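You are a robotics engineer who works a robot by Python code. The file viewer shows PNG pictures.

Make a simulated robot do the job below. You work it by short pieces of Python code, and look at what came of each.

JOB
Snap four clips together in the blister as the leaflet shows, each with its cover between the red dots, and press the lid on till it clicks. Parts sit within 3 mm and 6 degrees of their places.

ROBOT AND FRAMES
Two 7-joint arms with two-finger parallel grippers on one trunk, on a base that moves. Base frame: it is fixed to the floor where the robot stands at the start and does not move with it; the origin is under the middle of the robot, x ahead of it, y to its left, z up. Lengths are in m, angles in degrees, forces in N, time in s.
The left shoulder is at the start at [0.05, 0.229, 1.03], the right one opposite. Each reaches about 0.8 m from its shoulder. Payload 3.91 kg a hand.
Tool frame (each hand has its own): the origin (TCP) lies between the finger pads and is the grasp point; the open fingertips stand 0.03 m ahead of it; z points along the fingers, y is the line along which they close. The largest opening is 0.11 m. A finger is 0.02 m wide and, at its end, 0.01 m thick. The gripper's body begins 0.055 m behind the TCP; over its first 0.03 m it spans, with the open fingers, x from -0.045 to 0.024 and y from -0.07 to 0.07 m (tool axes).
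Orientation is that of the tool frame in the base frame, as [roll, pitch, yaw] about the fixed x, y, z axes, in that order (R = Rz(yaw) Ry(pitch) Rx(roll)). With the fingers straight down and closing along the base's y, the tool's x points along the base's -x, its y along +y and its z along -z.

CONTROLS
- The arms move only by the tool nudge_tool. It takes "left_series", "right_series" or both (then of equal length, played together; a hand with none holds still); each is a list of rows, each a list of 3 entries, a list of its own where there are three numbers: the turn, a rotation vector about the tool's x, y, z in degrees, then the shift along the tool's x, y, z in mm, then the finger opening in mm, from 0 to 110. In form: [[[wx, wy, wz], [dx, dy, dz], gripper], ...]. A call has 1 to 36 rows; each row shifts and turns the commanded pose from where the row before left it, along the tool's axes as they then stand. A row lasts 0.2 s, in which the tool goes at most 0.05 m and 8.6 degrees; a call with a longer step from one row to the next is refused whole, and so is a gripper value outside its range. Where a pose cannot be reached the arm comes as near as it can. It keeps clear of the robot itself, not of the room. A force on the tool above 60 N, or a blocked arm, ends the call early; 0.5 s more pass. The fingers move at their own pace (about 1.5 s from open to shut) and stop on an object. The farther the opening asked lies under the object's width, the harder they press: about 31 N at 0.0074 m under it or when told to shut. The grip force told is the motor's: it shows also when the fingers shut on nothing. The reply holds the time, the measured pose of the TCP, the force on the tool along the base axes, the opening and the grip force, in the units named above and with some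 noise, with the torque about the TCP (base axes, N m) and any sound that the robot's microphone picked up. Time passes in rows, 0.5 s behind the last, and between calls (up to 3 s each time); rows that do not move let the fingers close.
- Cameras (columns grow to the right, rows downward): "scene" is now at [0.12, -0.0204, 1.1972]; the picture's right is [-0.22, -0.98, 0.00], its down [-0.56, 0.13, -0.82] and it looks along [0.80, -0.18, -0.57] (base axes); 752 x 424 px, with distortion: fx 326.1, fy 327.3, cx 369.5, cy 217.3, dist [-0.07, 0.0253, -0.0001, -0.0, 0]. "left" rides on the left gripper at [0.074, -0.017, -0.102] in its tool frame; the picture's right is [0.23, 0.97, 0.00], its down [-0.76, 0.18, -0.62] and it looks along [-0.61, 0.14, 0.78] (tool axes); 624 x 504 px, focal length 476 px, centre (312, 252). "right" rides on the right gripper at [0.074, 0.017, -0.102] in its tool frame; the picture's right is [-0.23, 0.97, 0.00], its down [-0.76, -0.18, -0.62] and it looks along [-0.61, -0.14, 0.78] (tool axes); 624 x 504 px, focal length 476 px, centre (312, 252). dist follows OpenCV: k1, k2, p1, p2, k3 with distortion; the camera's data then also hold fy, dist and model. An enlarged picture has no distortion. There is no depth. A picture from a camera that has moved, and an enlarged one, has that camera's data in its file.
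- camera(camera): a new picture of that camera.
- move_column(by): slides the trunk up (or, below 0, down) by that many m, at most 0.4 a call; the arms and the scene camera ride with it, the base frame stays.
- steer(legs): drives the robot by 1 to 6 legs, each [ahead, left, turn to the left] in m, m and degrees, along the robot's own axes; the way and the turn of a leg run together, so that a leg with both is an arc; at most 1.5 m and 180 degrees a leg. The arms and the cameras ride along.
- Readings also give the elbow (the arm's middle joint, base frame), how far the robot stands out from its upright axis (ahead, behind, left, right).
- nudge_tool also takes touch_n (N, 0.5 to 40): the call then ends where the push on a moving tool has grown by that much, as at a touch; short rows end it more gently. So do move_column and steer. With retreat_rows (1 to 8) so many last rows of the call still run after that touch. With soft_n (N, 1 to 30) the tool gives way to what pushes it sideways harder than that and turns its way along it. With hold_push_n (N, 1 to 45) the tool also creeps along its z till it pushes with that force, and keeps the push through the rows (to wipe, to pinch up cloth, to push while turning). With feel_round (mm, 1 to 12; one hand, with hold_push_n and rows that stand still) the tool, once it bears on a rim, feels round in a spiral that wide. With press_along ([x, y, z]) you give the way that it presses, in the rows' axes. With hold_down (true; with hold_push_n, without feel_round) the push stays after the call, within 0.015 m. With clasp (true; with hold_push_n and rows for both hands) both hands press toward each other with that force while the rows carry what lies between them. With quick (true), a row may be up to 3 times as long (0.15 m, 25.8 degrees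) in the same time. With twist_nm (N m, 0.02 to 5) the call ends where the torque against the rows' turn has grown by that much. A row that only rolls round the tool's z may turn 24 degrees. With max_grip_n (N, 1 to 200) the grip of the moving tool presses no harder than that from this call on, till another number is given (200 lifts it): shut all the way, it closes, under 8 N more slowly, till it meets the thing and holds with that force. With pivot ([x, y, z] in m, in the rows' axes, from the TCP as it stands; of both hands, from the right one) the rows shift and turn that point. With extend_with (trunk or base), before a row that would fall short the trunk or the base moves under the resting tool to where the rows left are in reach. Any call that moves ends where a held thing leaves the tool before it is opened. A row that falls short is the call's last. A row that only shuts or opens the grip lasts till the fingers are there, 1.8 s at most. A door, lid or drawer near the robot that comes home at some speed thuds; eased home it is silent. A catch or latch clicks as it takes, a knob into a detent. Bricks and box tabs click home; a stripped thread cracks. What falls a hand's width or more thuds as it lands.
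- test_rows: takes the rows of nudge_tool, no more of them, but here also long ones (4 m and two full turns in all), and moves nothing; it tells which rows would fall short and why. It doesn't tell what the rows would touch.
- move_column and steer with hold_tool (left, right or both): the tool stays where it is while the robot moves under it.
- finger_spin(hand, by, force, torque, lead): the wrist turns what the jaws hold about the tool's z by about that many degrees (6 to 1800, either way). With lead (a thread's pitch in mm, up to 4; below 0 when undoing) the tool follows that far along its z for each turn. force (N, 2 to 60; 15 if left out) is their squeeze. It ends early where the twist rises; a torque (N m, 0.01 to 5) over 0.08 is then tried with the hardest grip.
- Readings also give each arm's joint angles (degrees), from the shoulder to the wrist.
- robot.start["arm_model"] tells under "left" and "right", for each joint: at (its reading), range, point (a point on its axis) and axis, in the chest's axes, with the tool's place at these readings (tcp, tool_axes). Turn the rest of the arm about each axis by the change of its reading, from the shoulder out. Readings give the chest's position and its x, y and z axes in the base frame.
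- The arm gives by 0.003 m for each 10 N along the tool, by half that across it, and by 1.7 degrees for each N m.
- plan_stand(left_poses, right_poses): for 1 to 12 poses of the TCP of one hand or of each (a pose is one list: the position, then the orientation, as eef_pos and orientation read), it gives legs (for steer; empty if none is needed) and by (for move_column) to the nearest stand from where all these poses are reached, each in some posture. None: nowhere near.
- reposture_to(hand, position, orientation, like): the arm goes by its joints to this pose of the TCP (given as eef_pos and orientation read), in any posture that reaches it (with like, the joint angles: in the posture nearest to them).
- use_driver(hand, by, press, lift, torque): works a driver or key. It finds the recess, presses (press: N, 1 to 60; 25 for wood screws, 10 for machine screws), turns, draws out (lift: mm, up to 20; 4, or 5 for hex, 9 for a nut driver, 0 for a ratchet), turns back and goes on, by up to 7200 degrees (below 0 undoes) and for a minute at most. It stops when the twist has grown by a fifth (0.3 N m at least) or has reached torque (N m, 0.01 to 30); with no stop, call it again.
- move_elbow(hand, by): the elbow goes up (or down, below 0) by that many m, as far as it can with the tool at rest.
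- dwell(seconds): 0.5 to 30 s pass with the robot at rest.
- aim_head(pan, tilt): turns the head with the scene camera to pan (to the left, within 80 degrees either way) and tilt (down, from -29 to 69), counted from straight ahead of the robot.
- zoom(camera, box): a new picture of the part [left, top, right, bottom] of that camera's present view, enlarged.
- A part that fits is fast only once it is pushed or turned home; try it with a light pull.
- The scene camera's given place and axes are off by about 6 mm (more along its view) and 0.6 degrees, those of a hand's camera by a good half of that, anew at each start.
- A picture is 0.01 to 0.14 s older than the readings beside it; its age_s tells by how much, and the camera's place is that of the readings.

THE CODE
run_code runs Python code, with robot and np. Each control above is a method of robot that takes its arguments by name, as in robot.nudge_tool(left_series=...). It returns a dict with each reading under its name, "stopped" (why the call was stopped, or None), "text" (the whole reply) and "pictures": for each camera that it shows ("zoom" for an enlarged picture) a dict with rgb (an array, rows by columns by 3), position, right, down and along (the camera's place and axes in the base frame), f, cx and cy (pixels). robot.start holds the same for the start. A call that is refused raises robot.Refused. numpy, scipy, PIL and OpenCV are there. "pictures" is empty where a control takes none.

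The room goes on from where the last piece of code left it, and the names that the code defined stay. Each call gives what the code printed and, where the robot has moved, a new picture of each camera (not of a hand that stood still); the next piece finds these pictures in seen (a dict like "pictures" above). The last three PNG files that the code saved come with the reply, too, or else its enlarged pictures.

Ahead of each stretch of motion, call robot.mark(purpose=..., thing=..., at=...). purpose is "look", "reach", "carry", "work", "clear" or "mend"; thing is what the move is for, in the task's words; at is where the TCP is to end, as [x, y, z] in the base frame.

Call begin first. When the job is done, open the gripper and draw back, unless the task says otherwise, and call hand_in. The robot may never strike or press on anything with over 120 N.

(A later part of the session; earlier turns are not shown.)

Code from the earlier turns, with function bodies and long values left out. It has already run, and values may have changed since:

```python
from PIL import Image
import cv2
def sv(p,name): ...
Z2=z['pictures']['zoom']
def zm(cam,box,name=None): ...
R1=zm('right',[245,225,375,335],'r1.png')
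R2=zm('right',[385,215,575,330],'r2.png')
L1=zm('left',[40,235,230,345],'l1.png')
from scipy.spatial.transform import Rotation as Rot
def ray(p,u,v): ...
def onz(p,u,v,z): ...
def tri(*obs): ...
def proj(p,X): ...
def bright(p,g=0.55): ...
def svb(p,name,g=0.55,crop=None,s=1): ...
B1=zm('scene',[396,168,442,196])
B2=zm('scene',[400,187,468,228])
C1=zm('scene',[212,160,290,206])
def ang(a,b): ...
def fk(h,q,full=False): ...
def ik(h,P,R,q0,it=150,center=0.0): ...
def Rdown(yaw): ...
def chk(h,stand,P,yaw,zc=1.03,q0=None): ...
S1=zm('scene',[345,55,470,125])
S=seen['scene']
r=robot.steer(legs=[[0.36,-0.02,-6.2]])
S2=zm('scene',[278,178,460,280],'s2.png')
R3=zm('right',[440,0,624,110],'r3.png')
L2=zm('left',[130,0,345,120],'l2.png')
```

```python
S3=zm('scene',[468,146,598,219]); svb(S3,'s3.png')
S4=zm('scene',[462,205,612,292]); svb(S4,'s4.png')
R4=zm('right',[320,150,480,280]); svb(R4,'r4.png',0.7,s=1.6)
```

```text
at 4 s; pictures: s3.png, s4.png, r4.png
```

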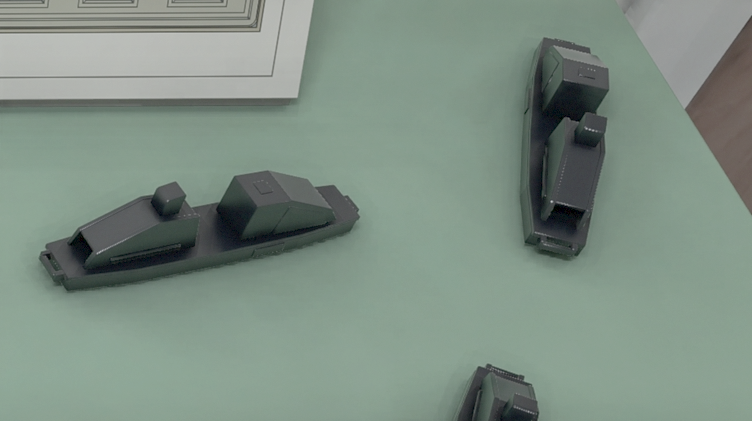

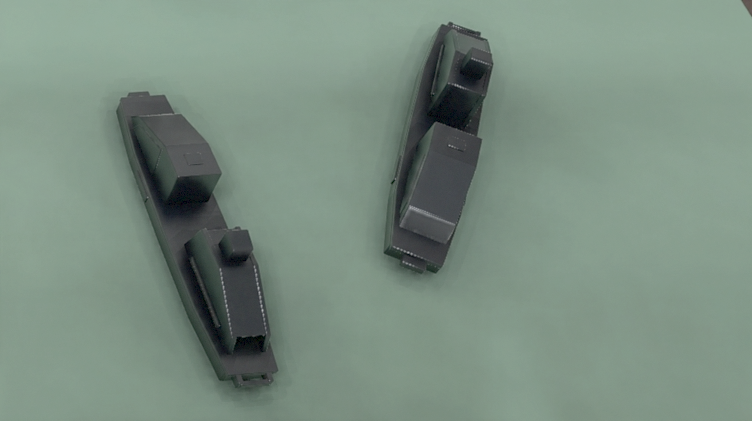

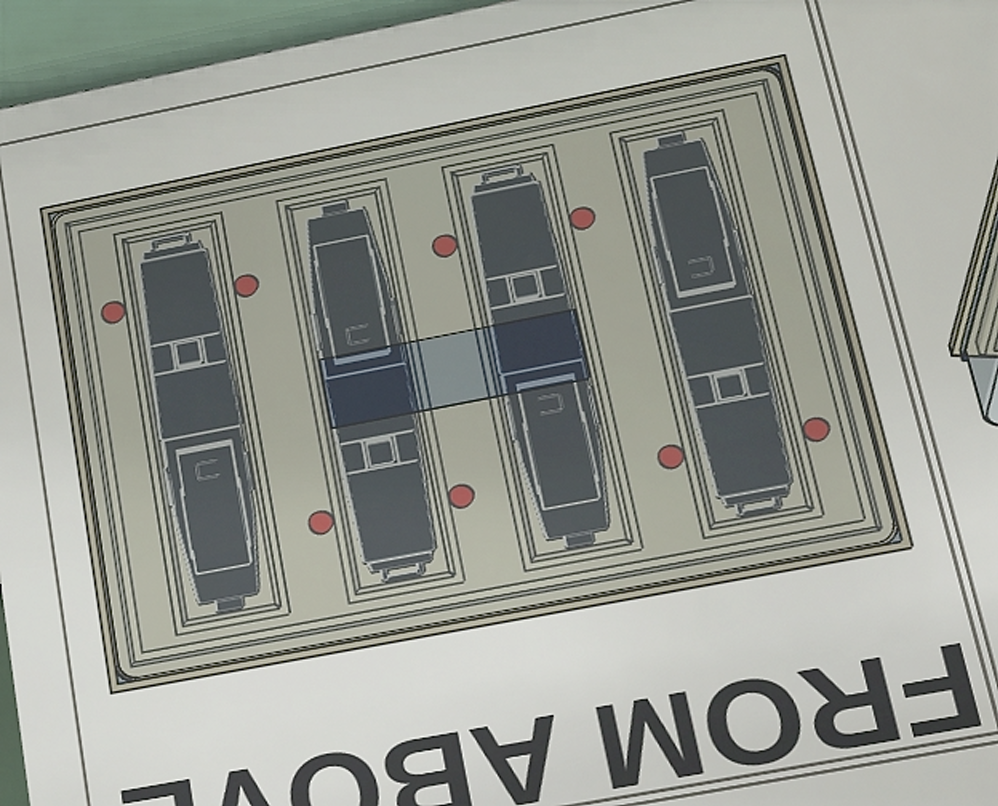

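```python
from scipy.optimize import least_squares
from scipy import ndimage as ndi
def reds(p):
    im=p['rgb'].astype(float);s=(im[...,0]-0.5*(im[...,1]+im[...,2]))/(im.sum(-1)/3+15)
    m=s>0.6;lab,n=ndi.label(m);out=[]
    for i in range(1,n+1):
        ys,xs=np.nonzero(lab==i)
        if len(xs)<25 or xs.min()<2 or ys.min()<2 or xs.max()>im.shape[1]-3 or ys.max()>im.shape[0]-3: continue
        out.append((xs.mean(),ys.mean(),len(xs)))
    return np.array(out)
def screw(p,u,v,r=22):
    im=cv2.GaussianBlur(p['rgb'].astype(float),(0,0),0.8);u=int(u);v=int(v)
    w=im[max(v-r,0):v+r,max(u-r,0):u+r];s=(w[...,0]-w[...,2])/(w.sum(-1)/3+10)
    m=s<0.25;lab,n=ndi.label(m);i=lab[min(r,v),min(r,u)]
    ys,xs=np.nonzero(ndi.binary_fill_holes(lab==i));return xs.mean()+max(u-r,0),ys.mean()+max(v-r,0),len(xs)
for n,p in dict(Z2=Z2,S1=S1,S2=S2,R2=R2,R3=R3,L1=L1,L2=L2).items(): print(n,reds(p).round(1).tolist())
SC={'Z2':{0:(127,161),1:(612,135),2:(100,316),3:(652,282)},'S1':{0:(106,116),1:(651,147),2:(65,281),3:(670,319)},'S2':{0:(93,65),1:(652,65),2:(45,331),3:(699,331)},'R2':{3:(57,239)},'R3':{1:(64,212)},'L1':{2:(337,236)},'L2':{0:(347,185)}}
for n,d in SC.items(): print(n,{k:np.round(screw(globals()[n],*uv,r=19),1).tolist() for k,uv in d.items()})
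```

```text
Z2 [[459.3, 161.2, 172.0], [382.4, 165.5, 174.0], [267.9, 171.9, 188.0], [189.2, 176.2, 178.0], [570.8, 236.1, 193.0], [489.0, 241.2, 209.0], [367.5, 248.5, 206.0], [284.3, 253.6, 207.0]]
S1 [[172.5, 138.3, 234.0], [258.3, 143.5, 248.0], [385.2, 150.8, 241.0], [472.2, 155.4, 242.0], [266.6, 236.5, 274.0], [358.1, 241.9, 273.0], [493.4, 250.2, 277.0], [586.7, 255.4, 263.0]]
S2 [[159.8, 106.0, 248.0], [250.1, 106.3, 249.0], [382.9, 106.4, 244.0], [472.8, 106.2, 240.0], [262.4, 253.0, 281.0], [360.5, 252.8, 279.0], [505.0, 252.9, 282.0], [603.4, 252.6, 280.0]]
R2 [[77.0, 271.5, 40.0], [441.0, 270.9, 223.0], [351.6, 277.6, 278.0], [222.9, 288.4, 235.0], [135.7, 295.5, 249.0]]
R3 [[489.4, 19.5, 554.0], [351.0, 51.4, 580.0], [93.0, 159.0, 25.0], [94.0, 202.0, 29.0]]
L1 [[106.4, 252.4, 362.0]]
L2 [[109.6, 28.6, 542.0], [243.2, 61.8, 537.0]]
Z2 {0: [126.5, 161.6, 147.0], 1: [612.5, 135.0, 141.0], 2: [100.1, 315.9, 189.0], 3: [652.2, 281.0, 194.0]}
S1 {0: [105.7, 115.4, 186.0], 1: [651.5, 146.6, 200.0], 2: [65.1, 280.7, 221.0], 3: [670.4, 318.7, 261.0]}
S2 {0: [92.4, 64.6, 247.0], 1: [651.7, 64.8, 242.0], 2: [45.0, 331.1, 373.0], 3: [698.7, 330.7, 393.0]}
R2 {3: [56.6, 239.7, 246.0]}
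R3 {1: [63.9, 212.9, 620.0]}
L1 {2: [336.9, 236.5, 264.0]}
L2 {0: [346.7, 185.4, 596.0]}
at 4 s; pictures: none, as the robot has not moved
```

```python
def camR(p):
    M=np.array([p['right'],p['down'],p['along']],float).T
    U,_,V=np.linalg.svd(M);return U@V
def corr(p,c,n=np.zeros(6)):
    R=camR(p);t=np.array(p['position'],float)
    t2=t+R@c[:3]*1e-3+n[:3]*1e-3
    R2=Rot.from_rotvec(np.radians(n[3:])).as_matrix()@R@Rot.from_rotvec(np.radians(c[3:])).as_matrix()
    q=dict(p);q.update(position=t2,right=R2[:,0],down=R2[:,1],along=R2[:,2],cx=p['cx']-.5,cy=p['cy']-.5);return q
def Rz(a): return Rot.from_euler('z',a,degrees=True).as_matrix()
# blister frame: a ahead, b left; pockets 0..3 from the left
def bl_pts(B):
    x,y,z,yaw,pitch,da,db,sa,sb,sz=B
    pts=[]
    for k in range(4):
        for s in (1,-1): pts.append([da*(1 if k%2==0 else -1),(1.5-k)*pitch+s*db,0])
    pts+= [[sa,sb,sz],[sa,-sb,sz],[-sa,sb,sz],[-sa,-sb,sz]]
    return (np.array(pts)@Rz(yaw).T+[x,y,z])*1e-3
B0=np.array([750,-80,805,-6.3,40,30.5,16,50,105,-7.])
CAL={k:np.zeros(6) for k in('scene','left','right')}
OBS=[]
def addobs(p,cam,state,scr=None,B=None,tol=40,skip=()):
    P=bl_pts(B0 if B is None else B);uv=proj(corr(p,CAL[cam]),P);rs=reds(p);o={}
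    for i in range(8):
        if len(rs)==0 or i in skip:continue
        dist=np.linalg.norm(P[i]-p['position']);A=(p['f']*0.005/dist)**2*0.785
        d=np.linalg.norm(rs[:,:2]-uv[i],axis=1);d[(rs[:,2]<0.75*A)|(rs[:,2]>2.2*A)]=1e9;j=d.argmin()
        if d[j]<tol:o[i]=rs[j,:2]
    for k,u in (scr or {}).items(): o[8+k]=np.array(screw(p,*u,r=int(p['f']*0.006/np.linalg.norm(P[8+k]-p['position'])))[:2])
    OBS.append(dict(p=p,cam=cam,state=(state,cam),o=o));return sorted(o)
for n,c,s in [('Z2','scene',0),('S1','scene',1),('S2','scene',2),('R2','right',0),('R3','right',2),('L1','left',0),('L2','left',2)]:
    print(n,addobs(globals()[n],c,s,SC[n]))
def BA(verbose=True,extra=None):
    global B0,NOI
    sts=sorted({o['state'] for o in OBS},key=str);cams=['scene','left','right']
    def unp(x): return x[:10],{c:x[10+6*i:16+6*i] for i,c in enumerate(cams)},{s:x[28+6*i:34+6*i] for i,s in enumerate(sts)}
    def res(x,pr=False):
        B,C,N=unp(x);P=bl_pts(B);r=[]
        for o in OBS:
            q=corr(o['p'],C[o['cam']],N[o['state']]);ids=sorted(o['o'])
            if not ids: continue
            e=(proj(q,P[ids])-np.array([o['o'][i] for i in ids]))*np.linalg.norm(P[ids]-q['position'],axis=1)[:,None]/q['f']*1000
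            if pr: print(o['state'],len(ids),np.abs(e).max().round(2),N[o['state']].round(2))
            r+=list(e.ravel()/0.15)
        for c in cams: r+=list(C[c]/(np.array([3.5,3.5,5,.4,.4,.4])*(1 if c=='scene' else .6)))
        for s in sts: r+=list(N[s]/np.array([.7,.7,.7,.1,.1,.1]))
        if extra: r+=list(extra(B,C,N))
        return np.array(r)
    x0=np.r_[B0,np.concatenate([CAL[c] for c in cams]),np.zeros(6*len(sts))]
    s=least_squares(res,x0,loss='soft_l1',f_scale=2.5);B0,C,NOI=unp(s.x);CAL.update(C)
    sd=np.sqrt(np.diag(np.linalg.inv(s.jac.T@s.jac)))
    if verbose:
        res(s.x,True);print('B',B0.round(2),'\n sd',sd[:10].round(2))
        for i,c in enumerate(cams): print(c,C[c].round(2),sd[10+6*i:16+6*i].round(2))
BA()
```

```text
Z2 [0, 1, 2, 3, 4, 5, 6, 7, 8, 9, 10, 11]
S1 [0, 1, 2, 3, 4, 5, 6, 7, 8, 9, 10, 11]
S2 [0, 1, 2, 3, 4, 5, 6, 7, 8, 9, 10, 11]
R2 [2, 6, 7, 11]
R3 [9]
L1 [10]
L2 [8]
(0, 'scene') 12 0.1 [-0.03  0.1  -0.21  0.    0.02  0.02]
(1, 'scene') 12 0.13 [-0.04 -0.13  0.01  0.01 -0.04 -0.02]
(2, 'scene') 12 0.11 [ 0.03  0.1   0.23 -0.02 -0.   -0.  ]
(0, 'right') 4 0.1 [ 0.17  0.11  0.08 -0.02 -0.04  0.04]
(2, 'right') 1 0.01 [-0.17 -0.05 -0.07 -0.01  0.03  0.  ]
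(0, 'left') 1 0.01 [-0.05  0.27 -0.12  0.04  0.02  0.04]
(2, 'left') 1 0.02 [ 0.1  -0.41  0.07 -0.06 -0.02 -0.02]
B [746.73 -79.64 812.03  -6.19  40.16  32.01  16.26  58.1  105.33  -6.22] 
 sd [1.85 1.74 2.08 0.13 0.09 0.11 0.05 0.19 0.24 0.06]
scene [-1.62  1.78 -8.54  0.51  0.12 -0.03] [1.99 1.83 2.24 0.11 0.11 0.11]
left [-1.26  0.18  1.5   0.02  0.02 -0.13] [1.78 1.76 2.49 0.2  0.2  0.21]
right [ 0.38  0.03 -0.19 -0.09  0.   -0.33] [1.72 1.76 2.16 0.19 0.18 0.14]
at 4 s; pictures: none, as the robot has not moved
```

```python
OBS=[]
for n,c,s in [('Z2','scene',0),('S1','scene',1),('S2','scene',2),('R2','right',0),('R3','right',2),('L1','left',0),('L2','left',2)]:
    print(n,addobs(globals()[n],c,s,SC[n]))
BA()
for n,c in (('R3','right'),('L2','left'),('L1','left')):
    p=globals()[n];P=bl_pts(B0);print(proj(corr(p,CAL[c]),P).round(0).tolist(),(p['f']*0.005/np.linalg.norm(P[0]-p['position']))**2*.785)
```

```text
Z2 [0, 1, 2, 3, 4, 5, 6, 7, 8, 9, 10, 11]
S1 [0, 1, 2, 3, 4, 5, 6, 7, 8, 9, 10, 11]
S2 [0, 1, 2, 3, 4, 5, 6, 7, 8, 9, 10, 11]
R2 [2, 6, 7, 11]
R3 [9]
L1 [10]
L2 [0, 8]
(0, 'scene') 12 0.09 [ 0.02  0.04 -0.19  0.01  0.02  0.01]
(1, 'scene') 12 0.13 [-0.14 -0.2   0.04  0.   -0.04 -0.02]
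(2, 'scene') 12 0.11 [ 0.08  0.19  0.23 -0.02 -0.    0.  ]
(0, 'right') 4 0.1 [ 0.14  0.07  0.09 -0.03 -0.03  0.04]
(2, 'right') 1 0.0 [-0.12 -0.02 -0.05 -0.    0.02  0.  ]
(0, 'left') 1 0.01 [ 0.03  0.35 -0.06  0.05  0.    0.05]
(2, 'left') 2 0.13 [ 0.   -0.44 -0.05 -0.06 -0.01 -0.05]
B [746.86 -79.64 812.25  -6.14  40.17  32.03  16.26  58.1  105.37  -6.23] 
 sd [1.85 1.73 1.95 0.13 0.09 0.11 0.05 0.18 0.23 0.06]
scene [-1.2   1.55 -8.79  0.5   0.08 -0.07] [1.93 1.81 2.07 0.11 0.11 0.11]
left [-0.93 -0.16  2.28 -0.05 -0.06 -0.01] [1.74 1.74 2.15 0.2  0.19 0.19]
right [ 0.36  0.25 -0.46 -0.11  0.01 -0.36] [1.71 1.76 2.07 0.19 0.18 0.14]
[[845.0, -67.0], [698.0, -32.0], [720.0, -347.0], [561.0, -305.0], [488.0, 17.0], [349.0, 50.0], [334.0, -246.0], [185.0, -208.0], [929.0, 15.0], [63.0, 212.0], [1094.0, -598.0], [44.0, -312.0]] 177.95796909663093
[[240.0, 61.0], [107.0, 29.0], [83.0, -297.0], [-73.0, -339.0], [-95.0, -20.0], [-237.0, -55.0], [-310.0, -404.0], [-478.0, -451.0], [343.0, 185.0], [-510.0, -13.0], [420.0, -355.0], [-649.0, -665.0]] 245.10561886658186
[[222.0, 405.0], [126.0, 384.0], [110.0, 253.0], [5.0, 229.0], [-18.0, 353.0], [-119.0, 331.0], [-156.0, 192.0], [-268.0, 165.0], [302.0, 453.0], [-322.0, 321.0], [340.0, 237.0], [-371.0, 65.0]] 126.1741759721448
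at 4 s; pictures: none, as the robot has not moved
```

```python
def addobs(p,cam,state,scr=None,B=None,tol=40,skip=(),lo=0.8):
    P=bl_pts(B0 if B is None else B);q=corr(p,CAL[cam]);uv=proj(q,P);rs=reds(p);o={}
    for i in range(8):
        if len(rs)==0 or i in skip:continue
        dv=P[i]-q['position'];dist=np.linalg.norm(dv);c=dv@q['along']/dist;A=(p['f']*0.005/dist)**2*0.785/c**3
        d=np.linalg.norm(rs[:,:2]-uv[i],axis=1);d[(rs[:,2]<lo*A)|(rs[:,2]>2.2*A)]=1e9;j=d.argmin()
        if d[j]<tol:o[i]=rs[j,:2]
    for k,u in (scr or {}).items():
        dv=P[8+k]-q['position'];o[8+k]=np.array(screw(p,*u,r=int(p['f']*0.006/(dv@q['along'])))[:2])
    OBS.append(dict(p=p,cam=cam,state=(state,cam),o=o));return sorted(o)
OBS=[]
for n,c,s in [('Z2','scene',0),('S1','scene',1),('S2','scene',2),('R2','right',0),('R3','right',2),('L1','left',0),('L2','left',2)]:
    print(n,addobs(globals()[n],c,s,SC[n]))
BA()
def cp(p,cam,state=None): return corr(p,CAL[cam],NOI.get((state,cam),np.zeros(6)))
def toB(X): return (np.array(X)*1e3-B0[:3])@Rz(B0[3])
def frB(v): return (np.array(v,float)@Rz(B0[3]).T+B0[:3])*1e-3
z2,s1,s2,r2,r3,l1,l2=cp(Z2,'scene',0),cp(S1,'scene',1),cp(S2,'scene',2),cp(R2,'right',0),cp(R3,'right',2),cp(L1,'left',0),cp(L2,'left',2)
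def T(n,*o):
    X,e=tri(*o);print(n,toB(X).round(1),e);return X
T('pocket4 far right top outer',(s2,571,61),(s1,574,128),(r3,197,175))
T('pocket4 far left top outer',(s2,500,61),(s1,502,124),(r3,302,150))
T('pocket1 far left top outer',(s2,174,61),(s1,186,107),(l2,223,144))
T('pocket1 far right top outer',(s2,245,61),(s1,255,110),(l2,118,121))
T('pocket4 near right top outer',(s2,602,304),(r2,146,257))
T('pocket1 near left top outer',(s2,143,304),(l1,227,240))
T('rim far right',(s2,600,47),(s1,601,119),(r3,156,207))
T('rim far left',(s2,151,47),(s1,160,94),(l2,265,178))
T('rim near right',(s2,639,313),(s1,614,288),(r2,115,250))
T('rim near left',(s2,107,313),(s1,124,258),(l1,266,238))
T('board far right',(s2,664,39),(s1,666,131),(r3,39,271))
T('board far left',(s2,81,39),(s1,94,99),(l2,365,241))
T('board near right top',(s2,725,374),(s1,692,348),(r2,36,208))
T('board near right bottom',(s2,723,381),(s1,690,360),(r2,38,200))
T('plate far right',(s2,611,48),(s1,613,129),(r3,127,223))
svb(S2,'a.png',0.9,crop=(440,20,752,400),s=3)
```

```text
Z2 [0, 1, 2, 3, 4, 5, 6, 7, 8, 9, 10, 11]
S1 [0, 1, 2, 3, 4, 5, 6, 7, 8, 9, 10, 11]
S2 [0, 1, 2, 3, 4, 5, 6, 7, 8, 9, 10, 11]
R2 [2, 3, 6, 7, 11]
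R3 [4, 5, 9]
L1 [2, 10]
L2 [0, 1, 8]
(0, 'scene') 12 0.1 [ 0.08  0.09 -0.19  0.    0.02  0.02]
(1, 'scene') 12 0.14 [-0.15 -0.11  0.06  0.01 -0.04 -0.02]
(2, 'scene') 12 0.11 [ 0.05  0.08  0.24 -0.02  0.   -0.  ]
(0, 'right') 5 0.15 [ 0.08  0.02  0.15 -0.01 -0.04  0.01]
(2, 'right') 3 0.08 [-0.09 -0.01 -0.11 -0.01  0.02  0.04]
(0, 'left') 2 0.03 [ 0.06  0.33  0.03  0.03 -0.01  0.06]
(2, 'left') 3 0.13 [-0.03 -0.4  -0.18 -0.04 -0.01 -0.05]
B [747.11 -79.32 813.08  -6.2   40.17  32.03  16.27  58.08 105.39  -6.23] 
 sd [1.86 1.67 1.83 0.11 0.09 0.11 0.04 0.17 0.21 0.06]
scene [-2.06  0.73 -9.37  0.49  0.12 -0.02] [1.82 1.7  1.96 0.11 0.1  0.1 ]
left [-0.79 -0.4   2.92 -0.13 -0.07 -0.08] [1.68 1.69 2.03 0.19 0.17 0.13]
right [-0.01  0.15 -0.62 -0.17  0.1  -0.36] [1.68 1.62 1.98 0.17 0.17 0.12]
pocket4 far right top outer [ 52.8 -73.8   2. ] [0.45, 0.59, 0.32]
pocket4 far left top outer [ 52.7 -47.3   1.9] [0.18, 0.19, 0.16]
pocket1 far left top outer [52.4 73.4  1.9] [0.29, 0.06, 0.29]
pocket1 far right top outer [52.6 47.   1.9] [0.18, 0.25, 0.26]
pocket4 near right top outer [-52.9 -73.7   1.7] [0.11, 0.11]
pocket1 near left top outer [-53.   73.3   1.8] [0.07, 0.07]
rim far right [ 58.2 -84.4   3.4] [0.13, 0.09, 0.22]
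rim far left [58.5 83.8  2.8] [1.68, 0.56, 1.43]
rim near right [-57.5 -84.8   2.9] [0.24, 0.85, 1.05]
rim near left [-56.9  84.6   2.2] [0.43, 0.91, 1.15]
board far right [  72.7 -112.2   -7.5] [0.08, 0.13, 0.13]
board far left [ 72.1 112.   -7.2] [0.37, 0.19, 0.56]
board near right top [ -72.6 -112.3   -8.1] [0.47, 0.41, 0.5]
board near right bottom [ -73.8 -111.8  -11.4] [0.14, 0.37, 0.26]
plate far right [ 63.2 -90.1  -2.7] [0.2, 0.29, 0.13]
at 4 s; pictures: a.png
```

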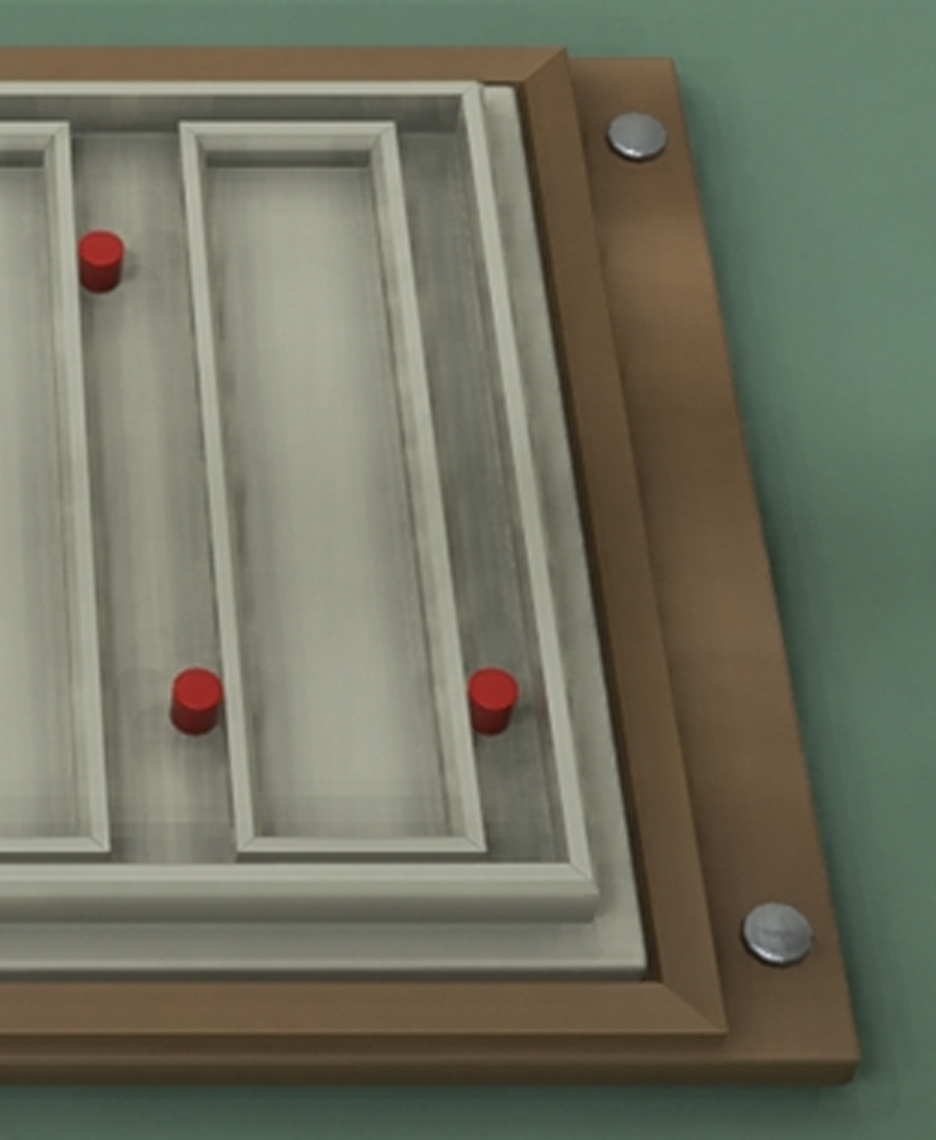

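```python
R4b=zm('right',[322,158,472,268])
rs=reds(R4b);print(rs.round(1))
im=R4b['rgb'].astype(float);s=im[...,0]-0.5*(im[...,1]+im[...,2]);lab,n=ndi.label(s>35)
pts=np.array([ndi.center_of_mass(lab==i)[::-1] for i in range(1,n+1) if (lab==i).sum()>60]);pts=pts[np.argsort(-pts[:,0])];print(pts)
mod=np.array([[32.03*(1 if k%2==0 else -1),(1.5-k)*40.17+s*16.27] for k in range(4) for s in (1,-1)])
sc=9
dst=np.c_[(85-mod[:,1])*sc,(58-mod[:,0])*sc]
H,_=cv2.findHomography(pts,dst);print(np.abs(cv2.perspectiveTransform(pts[None],H)[0]-dst).max()/sc)
W=cv2.warpPerspective(bright(R4b,0.7),H,(170*sc,116*sc),flags=cv2.INTER_CUBIC)
Wc=np.ascontiguousarray(W[:,:90*sc])
for a in range(-50,51,10):
    cv2.line(Wc,(0,(58-a)*sc),(25,(58-a)*sc),(255,0,0),1);cv2.putText(Wc,str(a),(28,(58-a)*sc+4),0,0.5,(255,0,0),1)
Image.fromarray(Wc).save('plan.png')
R5=zm('right',[290,62,395,147]);svb(R5,'r5.png',0.5,s=1.6)
S5=zm('scene',[470,165,540,204]);svb(S5,'s5.png',0.5,s=1.5)
```

```text
[[379.6 135.7  97. ]
 [287.6 154.3  97. ]
 [154.4 181.   92. ]
 [ 65.1 198.9  90. ]
 [536.7 277.5 114. ]
 [439.2 295.8 112. ]
 [298.6 322.2 108. ]
 [204.5 339.9 110. ]]
[[536.7742 277.6452]
 [439.141  295.7885]
 [379.6642 135.7164]
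 [298.5714 322.1364]
 [287.609  154.3158]
 [204.5298 339.9272]
 [154.5    181.0615]
 [ 65.0909 198.9421]]
43.18320707029275
at 4 s; pictures: plan.png, r5.png, s5.png
```

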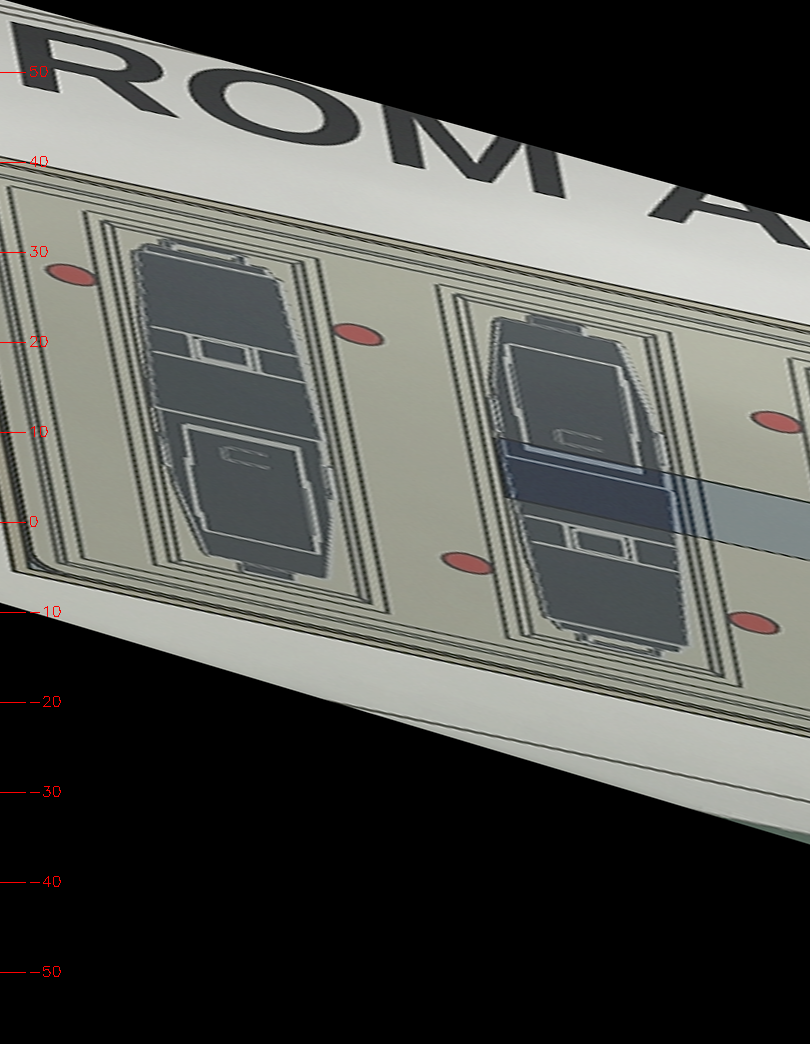

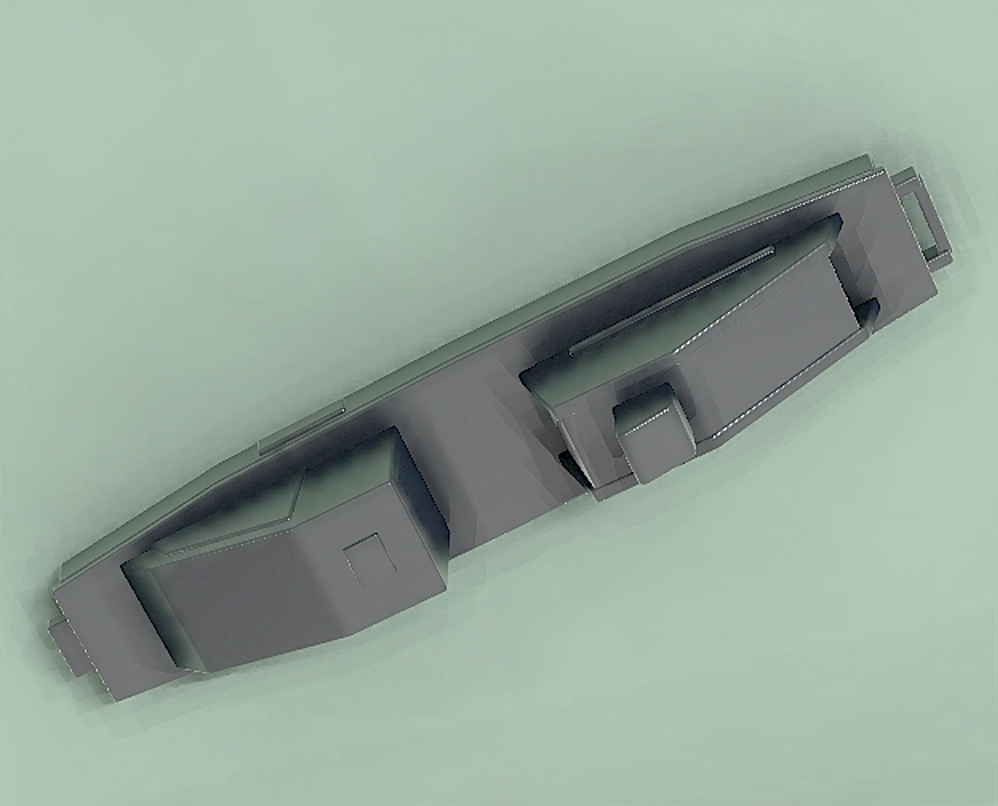

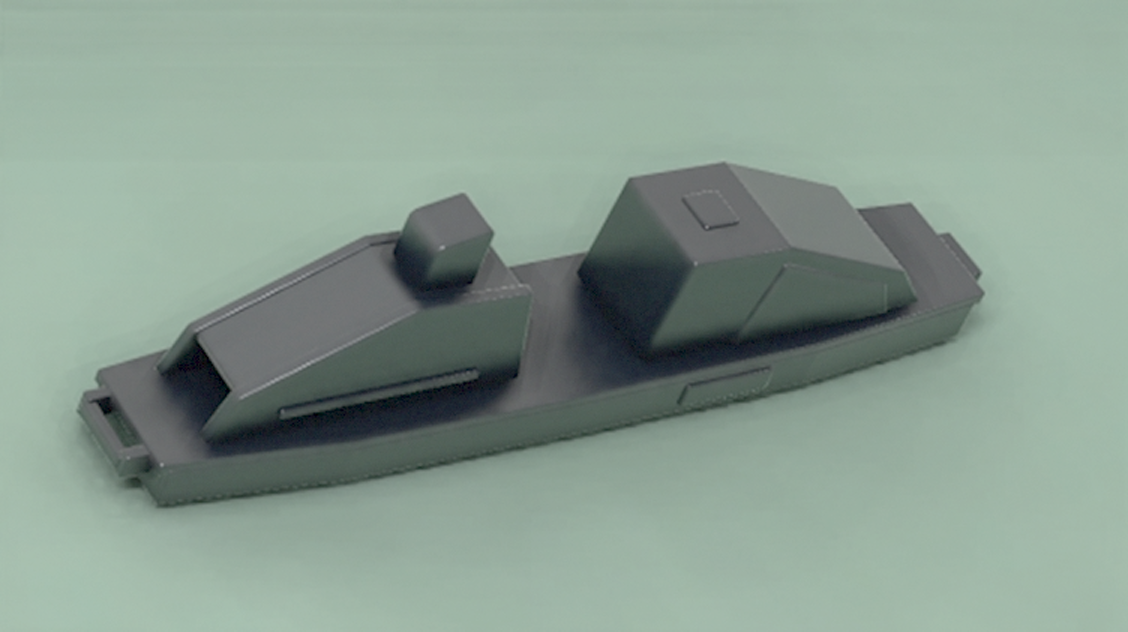

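```python
pts2=pts[[0,1,2,4,3,5,6,7]]
H,_=cv2.findHomography(pts2,dst);print(np.abs(cv2.perspectiveTransform(pts2[None],H)[0]-dst).max()/sc)
W=cv2.warpPerspective(bright(R4b,0.7),H,(170*sc,116*sc),flags=cv2.INTER_CUBIC)
Wc=np.ascontiguousarray(W[:,:90*sc])
for a in range(-50,51,10):
    cv2.line(Wc,(0,(58-a)*sc),(25,(58-a)*sc),(255,0,0),1);cv2.putText(Wc,str(a),(28,(58-a)*sc+4),0,0.5,(255,0,0),1)
Image.fromarray(Wc).save('plan.png')
r5=cp(R5,'right',2);s5=cp(S5,'scene',2)
pairs=dict(deckLn=((884,170),(160,467)),deckLf=((938,291),(97,371)),deckPn=((53,592),(984,292)),deckPf=((116,702),(913,203)),
 botLn=((866,154),(158,506)),botPn=((62,567),(953,338)),
 humpTopIn=((388,481),(694,263)),humpTopIf=((446,589),(629,179)),humpTopOn=((292,529),(791,247)),humpTopOf=((348,635),(726,162)),
 humpLowOn=((150,569),(903,270)),humpLowOf=((207,674),(837,186)),humpBaseOn=((121,566),(917,301)),humpBaseIn=((396,427),(648,352)),
 lugTopOn=((672,408),(440,249)),lugTopIn=((622,435),(494,233)),lugTopIf=((646,481),(464,193)),lugTopOf=((696,455),(411,211)),
 coreTopIn=((552,409),(531,287)),coreBaseIn=((520,373),(518,376)),coreKneen=((676,352),(420,308)),coreNosen=((825,243),(236,394)),coreBaseOn=((838,213),(202,437)),
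 ringn=((920,176),(121,463)),ringf=((953,260),(78,405)),tabn=((48,631),(983,272)),ribI=((570,353),(478,376)),ribO=((775,251),(281,416)))
PB={}
for k,(a,b) in pairs.items():
    PB[k],e=tri((r5,(a[0]+.5)/1.6-.5,(a[1]+.5)/1.6-.5),(s5,(b[0]+.5)/1.5-.5,(b[1]+.5)/1.5-.5));PB[k]=(PB[k],e)
c=np.mean([PB[k][0] for k in('deckLn','deckLf','deckPn','deckPf')],0)
th=ang(PB['deckPn'][0]+PB['deckPf'][0],PB['deckLn'][0]+PB['deckLf'][0]);print(c,th)
for k,(X,e) in PB.items(): print(k,(((X-[c[0],c[1],0.8015])*1e3)@Rz(th)).round(1),e[0])
```

```text
0.05185140523460379
[ 0.7998 -0.3036  0.8069] 98.75624191423333
deckLn [46.3  6.7  5.1] 0.08
deckLf [46.4 -6.7  5.3] 0.07
deckPn [-46.3   6.8   5.6] 0.15
deckPf [-46.4  -6.8   5.6] 0.34
botLn [45.1  7.  -0.6] 0.21
botPn [-45.8   6.4  -1.2] 0.33
humpTopIn [-8.2  6.3 19. ] 0.05
humpTopIf [-8.1 -6.3 18.9] 0.17
humpTopOn [-18.9   6.3  18.7] 0.13
humpTopOf [-19.1  -6.2  18.7] 0.2
humpLowOn [-35.    6.3  11.1] 0.01
humpLowOf [-35.3  -6.5  10.9] 0.13
humpBaseOn [-38.7   6.2   5.8] 0.27
humpBaseIn [-6.9  6.8  7.5] 0.26
lugTopOn [20.   2.6 24.9] 0.2
lugTopIn [14.8  2.9 26.1] 0.24
lugTopIf [15.  -2.4 26.4] 0.06
lugTopOf [20.2 -2.8 25. ] 0.15
coreTopIn [ 9.3  5.3 19.2] 0.15
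coreBaseIn [6.3 5.5 6.1] 0.18
coreKneen [22.2  5.6 20.2] 0.18
coreNosen [38.8  5.  11.6] 0.19
coreBaseOn [40.8  5.   5.9] 0.17
ringn [49.1  4.3  4. ] 0.2
ringf [48.7 -5.3  2.6] 0.35
tabn [-49.3   2.8   4. ] 0.3
ribI [11.8  5.8  8.1] 0.28
ribO [33.8  5.9  8.4] 0.34
at 4 s; pictures: plan.png
```

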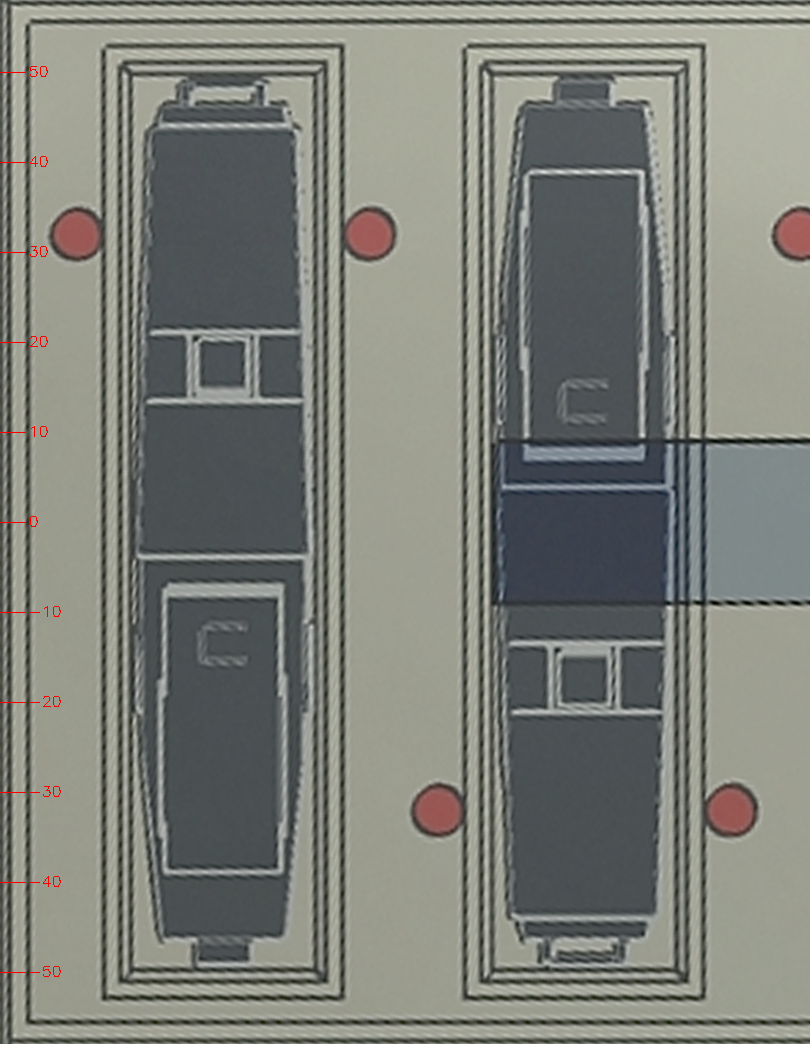

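```python
L3=zm('left',[255,36,360,121]);svb(L3,'l3.png',0.5,s=1.5)
S6=zm('scene',[240,172,304,208]);svb(S6,'s6.png',0.5,s=1.5)
S7=zm('scene',[188,118,272,165]);svb(S7,'s7.png',0.5,s=1.5)
L4=zm('left',[305,175,450,292])
S8=zm('scene',[215,236,300,284])
```

```text
at 4 s; pictures: l3.png, s6.png, s7.png
```

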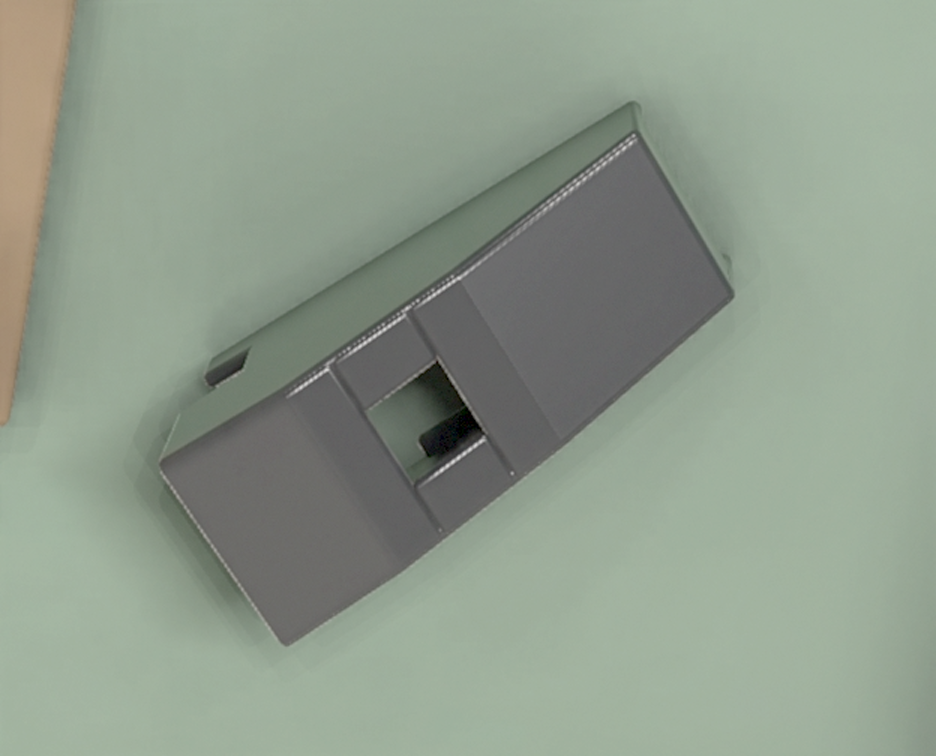

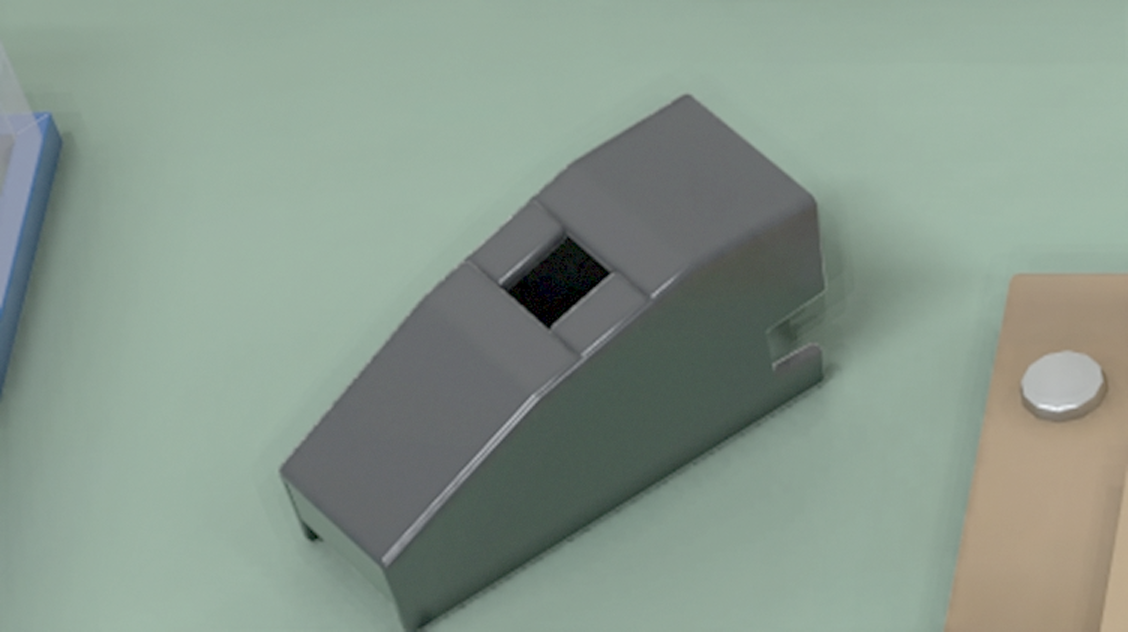

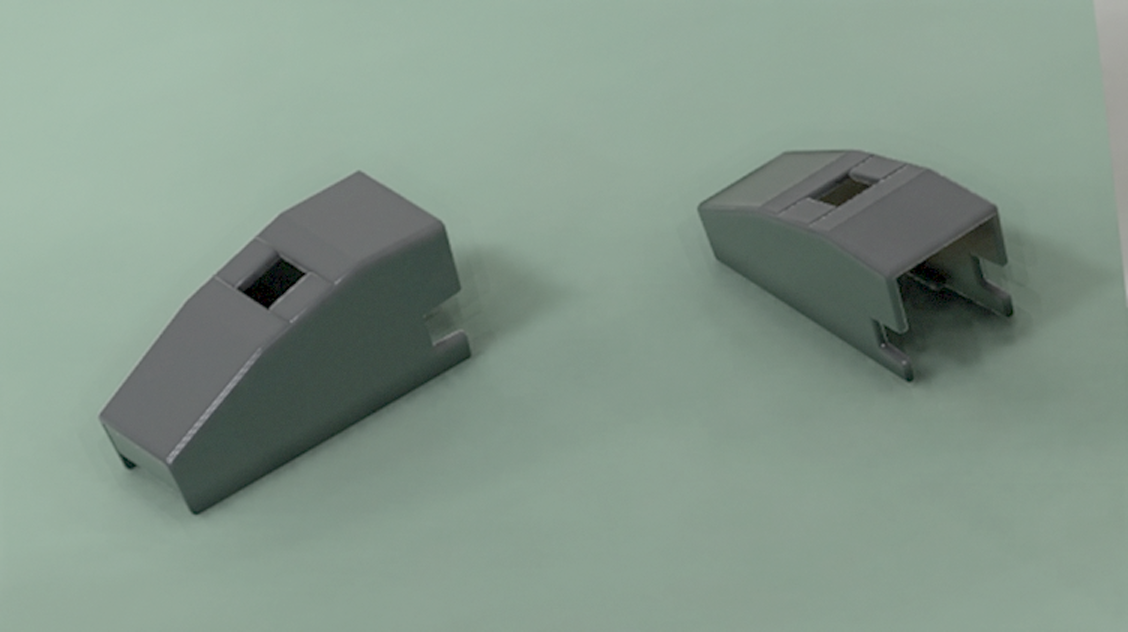

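```python
l3=cp(L3,'left',2);s6=cp(S6,'scene',2)
pairs=dict(rearTopN=((159,464),(817,201)),rearTopF=((286,647),(686,93)),kneeRN=((285,392),(692,270)),kneeRF=((405,570),(571,164)),kneeFN=((456,271),(535,400)),kneeFF=((561,443),(425,297)),
 noseTopN=((638,133),(384,566)),noseTopF=((735,295),(279,470)),noseBotN=((636,100),(412,636)),rearBotN=((213,358),(823,380)),
 holeRN=((366,409),(613,272)),holeFN=((438,359),(551,327)),holeRF=((416,486),(566,233)),holeFF=((487,437),(500,284)),notchTop=((178,415),(826,291)),notchIn=((250,348),(776,367)))
PC={}
for k,(a,b) in pairs.items():
    PC[k]=tri((l3,(a[0]+.5)/1.5-.5,(a[1]+.5)/1.5-.5),(s6,(b[0]+.5)/1.5-.5,(b[1]+.5)/1.5-.5))
c=np.mean([PC[k][0] for k in('rearTopN','rearTopF')],0)
th=ang(PC['rearTopN'][0]+PC['rearTopF'][0],PC['noseTopN'][0]+PC['noseTopF'][0]);print(c,th)
for k,(X,e) in PC.items(): print(k,(((X-[c[0],c[1],0.8005])*1e3)@Rz(th)).round(1),e[0])
```

```text
[0.8354 0.0449 0.8202] 129.21642309600824
rearTopN [-0.1  9.7 19.7] 0.15
rearTopF [ 0.1 -9.7 19.8] 0.12
kneeRN [12.7  9.  20. ] 0.07
kneeRF [12.7 -9.4 20. ] 0.22
kneeFN [29.9  8.7 16.4] 0.01
kneeFF [29.7 -8.4 16.4] 0.06
noseTopN [47.6  8.   8.2] 0.17
noseTopF [47.7 -8.   8.2] 0.16
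noseBotN [47.6  8.1 -1.1] 0.21
rearBotN [ 4.2  9.8 -0.3] 0.2
holeRN [17.7  4.  19.7] 0.12
holeFN [24.7  3.8 17.8] 0.24
holeRF [17.3 -4.2 18.4] 0.17
holeFF [24.6 -4.2 17.2] 0.19
notchTop [1.3 9.6 9.2] 0.01
notchIn [ 8.6 10.   4.8] 0.36
at 4 s; pictures: none, as the robot has not moved
```

```python
from skimage import measure
```

```text
Traceback (most recent call last):
  File "code21", line 2, in <module>
    from skimage import measure
ModuleNotFoundError: No module named 'skimage'
at 4 s; pictures: none, as the robot has not moved
```

```python
def mir(v): v=np.array(v,float); return np.r_[v,v*[1,-1,1]]
def body_model(s=None):
    d=np.array([9.3,22,6.2,6.8,46.3,6.4,19.7,5.4,20.5,2.7,26.8,49.3,22.]) if s is None else s
    w,k1,h,we,L,hw,hh,cw,ch,lw,lh,LL,k2=d
    return [mir([[L,we,h],[L-1.2,we,0],[k1,w,h],[k1,w,0],[-k2,w,h],[-k2,w,0],[-L,we,h],[-L+.6,we,0]]),
      mir([[-6.9,hw,h],[-8.1,hw,hh],[-19,hw,hh],[-35.1,hw,11.8],[-38.8,hw,h]]),
      mir([[6.3,cw,h],[9.3,cw,ch-.5],[22.2,cw,ch+.3],[38.8,cw-.2,12.4],[40.8,cw-.2,h]]),
      mir([[14.9,lw,19],[14.9,lw,lh],[20.1,lw,lh-1.2],[20.1,lw,19]]),
      mir([[45,4.9,2.6],[45,4.9,4.8],[LL,4.9,2.6],[LL,4.9,4.8]]),
      mir([[-45,3,3],[-45,3,4.9],[-LL,3,3],[-LL,3,4.9]])]
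def cover_model(s=None):
    d=np.array([9.6,9.3,8.6,8.0,20.4,20.7,17.1,9.0,47.7,4.2,47.7,9.7,8.1,1.3]) if s is None else s
    w0,w1,w2,w3,h0,h1,h2,h3,L,xb,Lb,wb0,wb3,xn=d
    return [mir([[0,w0,h0],[12.7,w1,h1],[29.8,w2,h2],[L,w3,h3],[Lb,wb3,0],[xb,wb0,0],[xn,w0,9.9]])]
SB=np.array([9.3,22,6.2,6.8,46.3,6.4,19.7,5.4,20.5,2.7,26.8,49.3,22.]);SCV=np.array([9.6,9.3,8.6,8.0,20.4,20.7,17.1,9.0,47.7,4.2,47.7,9.7,8.1,1.3])
def poseT(v):  # x,y,z mm, yaw,pitch,roll deg
    v=np.r_[v,np.zeros(6-len(v))];return Rot.from_euler('xyz',[v[5],v[4],v[3]],degrees=True).as_matrix(),v[:3]*1e-3
def hulls(q,model,Rt):
    R,t=Rt;out=[]
    for V in model:
        uv=proj(q,V*1e-3@R.T+t);out.append(uv[cv2.convexHull(uv.astype(np.float32),returnPoints=False,clockwise=False)[:,0]])
    return out
def sdist(Hs,P):
    best=np.full(len(P),1e9)
    for h in Hs:
        e=np.roll(h,-1,0)-h;n=np.c_[e[:,1],-e[:,0]];n/=np.linalg.norm(n,axis=1)[:,None]+1e-12
        if ((h.mean(0)-h[0])@n[0])>0:n=-n
        best=np.minimum(best,((P[:,None,:]-h[None])*n[None]).sum(-1).max(1))
    return best
def bil(im,P): return ndi.map_coordinates(im,[P[...,1],P[...,0]],order=1,mode='nearest')
def edgepts(q,model,Rt,rng,step=4,mask=None,minc=35,maxin=80):
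    # search along the normals of the model's outline for the dark-to-light edge
    im=cv2.GaussianBlur(q['rgb'].astype(np.float32),(0,0),0.9);g=im[...,1];Hs=hulls(q,model,Rt);P=[];N=[]
    for i,h in enumerate(Hs):
        for a,b in zip(h,np.roll(h,-1,0)):
            L=np.linalg.norm(b-a)
            if L<8:continue
            n=np.array([b[1]-a[1],a[0]-b[0]])/L
            if (h.mean(0)-a)@n>0:n=-n
            for s in np.arange(4,L-3,step):P.append(a+(b-a)*s/L);N.append(n)
    P=np.array(P);N=np.array(N);k=(sdist(Hs,P+N*1.5)>1.0)&(P[:,0]>4)&(P[:,1]>4)&(P[:,0]<g.shape[1]-5)&(P[:,1]<g.shape[0]-5);P=P[k];N=N[k]
    ts=np.arange(-rng-3,rng+3.01,0.5);Q=P[:,None]+N[:,None]*ts[None,:,None];v=bil(g,Q);vb=bil(im[...,2],Q)
    out=[]
    for i in range(len(P)):
        lg=np.sqrt(v[i]+10);d=lg[6:]-lg[:-6]
        okk=(v[i,:-6]<maxin)&(v[i,6:]-v[i,:-6]>minc*0.6)
        d=np.where(okk,d,0);j=d.argmax()
        if d[j]<=0:continue
        a=max(j-2,0);b=min(j+8,len(ts)-1)
        if v[i,b]-v[i,a]<minc or vb[i,b]>v[i,b]*1.12:continue
        mid=(v[i,a]+v[i,b])/2;w=v[i,a:b+1];m=np.nonzero((w[:-1]<=mid)&(w[1:]>mid))[0]
        if not len(m):continue
        m=m[0];t=ts[a+m]+0.5*(mid-w[m])/(w[m+1]-w[m]);pt=P[i]+N[i]*t
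        if mask is not None and not mask(pt):continue
        out.append(pt)
    return np.array(out).reshape(-1,2)
def pxmm(q,t): return q['f']*1e-3/((t-q['position'])@q['along'])
def fitpose(qs,model,v0,free,rngs=(3,1.5,0.8),prior=None,masks=None,T=poseT,**kw):
    v=np.r_[v0,np.zeros(6-len(v0))].astype(float);free=list(free);vp=v.copy()
    for rg in rngs:
        E=[edgepts(q,model,T(v),rg*pxmm(q,T(v)[1]),mask=None if masks is None else masks[i],**kw) for i,q in enumerate(qs)]
        def res(x):
            w=v.copy();w[free]=x;Rt=T(w)
            r=[sdist(hulls(q,model,Rt),e)/pxmm(q,Rt[1]) for q,e in zip(qs,E) if len(e)]
            if prior is not None:r.append((x-vp[free])/np.array(prior)*0.5)
            return np.concatenate(r)
        s=least_squares(res,v[free],loss='soft_l1',f_scale=0.12,diff_step=None,x_scale=1.0);v[free]=s.x
    return v,E,np.median(np.abs(s.fun))
def draw(q,items,name=None,E=None,g=0.6,s=1,crop=None):
    im=cv2.resize(bright(q,g),None,fx=s,fy=s,interpolation=cv2.INTER_CUBIC)
    for model,Rt in items:
        for h in hulls(q,model,Rt):cv2.polylines(im,[np.int32(((h+.5)*s-.5)*16)],True,(255,255,0),1,cv2.LINE_AA,4)
    if E is not None:
        for e in E:cv2.circle(im,tuple(np.int32(((e+.5)*s-.5)*16)),20,(255,0,0),-1,cv2.LINE_AA,4)
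    if crop: im=im[int(crop[1]*s):int(crop[3]*s),int(crop[0]*s):int(crop[2]*s)]
    if name:Image.fromarray(im).save(name)
    return im
R6=zm('right',[185,115,295,215])
s3,s4,s7,s8,l4,r6,r1,b1_,b2_,c1_=cp(S3,'scene',2),cp(S4,'scene',2),cp(S7,'scene',2),cp(S8,'scene',2),cp(L4,'left',2),cp(R6,'right',2),cp(R1,'right',0),cp(B1,'scene',0),cp(B2,'scene',0),cp(C1,'scene',0)
ZT=0.8005
def init_body(q,a,b):
    a=onz(q,*a,ZT+.006);b=onz(q,*b,ZT+.006);return np.r_[(a+b)[:2]*500,ZT*1e3,ang(a,b)]
def init_cover(q,a,b):
    a=onz(q,*a,ZT+.020);b=onz(q,*b,ZT+.009);return np.r_[a[:2]*1e3,ZT*1e3,ang(a,b)]
VIEWS={'b1':[s5,r5,b1_],'b2':[s4,r1,b2_],'b3':[s4,r1,b2_],'b4':[s3,r6],'c1':[s8,l1],'c2':[s6,l3,c1_],'c3':[s7,l4,c1_],'c4':[s7,l4,c1_]}
PO={'b1':np.array([799.8,-303.6,800.5,98.8]),'b2':init_body(s4,(142,96),(251,375)),'b3':init_body(s4,(414,255),(461,30)),'b4':init_body(s3,(566,44),(556,240)),
 'c2':np.array([835.4,44.9,800.5,129.2]),'c3':init_cover(s7,(943/1.5,243/1.5),(742/1.5,180/1.5)),'c4':init_cover(s7,(401/1.5,196/1.5),(135/1.5,438/1.5)),'c1':init_cover(l1,(475,338),(459,208))}
ims=[]
for k in PO:
    m=body_model() if k[0]=='b' else cover_model()
    v,E,e=fitpose(VIEWS[k],m,PO[k],[0,1,2,3]);print(k,PO[k].round(1),v.round(2),[len(x) for x in E],round(e,3));PO[k]=v
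    ims.append(cv2.resize(draw(VIEWS[k][0],[(m,poseT(v))],E=E[0]),(564,316),interpolation=cv2.INTER_AREA))
Image.fromarray(np.vstack([np.hstack(ims[i:i+2]) for i in range(0,8,2)])).save('fit.png')
```

```text
b1 [ 799.8 -303.6  800.5   98.8] [ 800.09 -303.75  800.23   98.77    0.      0.  ] [313, 288, 276] 0.168
b2 [ 678.5 -253.2  800.5  178.2] [ 679.07 -253.52  800.53  178.83    0.      0.  ] [63, 82, 92] 0.199
b3 [ 701.1 -338.   800.5  -34. ] [ 700.15 -337.85  801.39  -34.18    0.      0.  ] [69, 81, 73] 0.127
b4 [ 825.8 -425.6  800.5  150.9] [ 826.31 -425.69  800.86  152.01    0.      0.  ] [69, 148] 0.197
c2 [835.4  44.9 800.5 129.2] [835.62  44.74 800.04 129.43   0.     0.  ] [184, 136, 108] 0.125
c3 [952.7  94.6 800.5  46.5] [953.16  94.87 800.55  46.33   0.     0.  ] [67, 30, 74] 0.071
c4 [971.2 169.9 800.5 136.7] [971.73 170.15 800.05 135.83   0.     0.  ] [119, 104, 100] 0.136
c1 [ 723.5   80.9  800.5 -167.4] [ 723.04   81.19  800.92 -165.64    0.      0.  ] [130, 91] 0.077
at 4 s; pictures: fit.png
```

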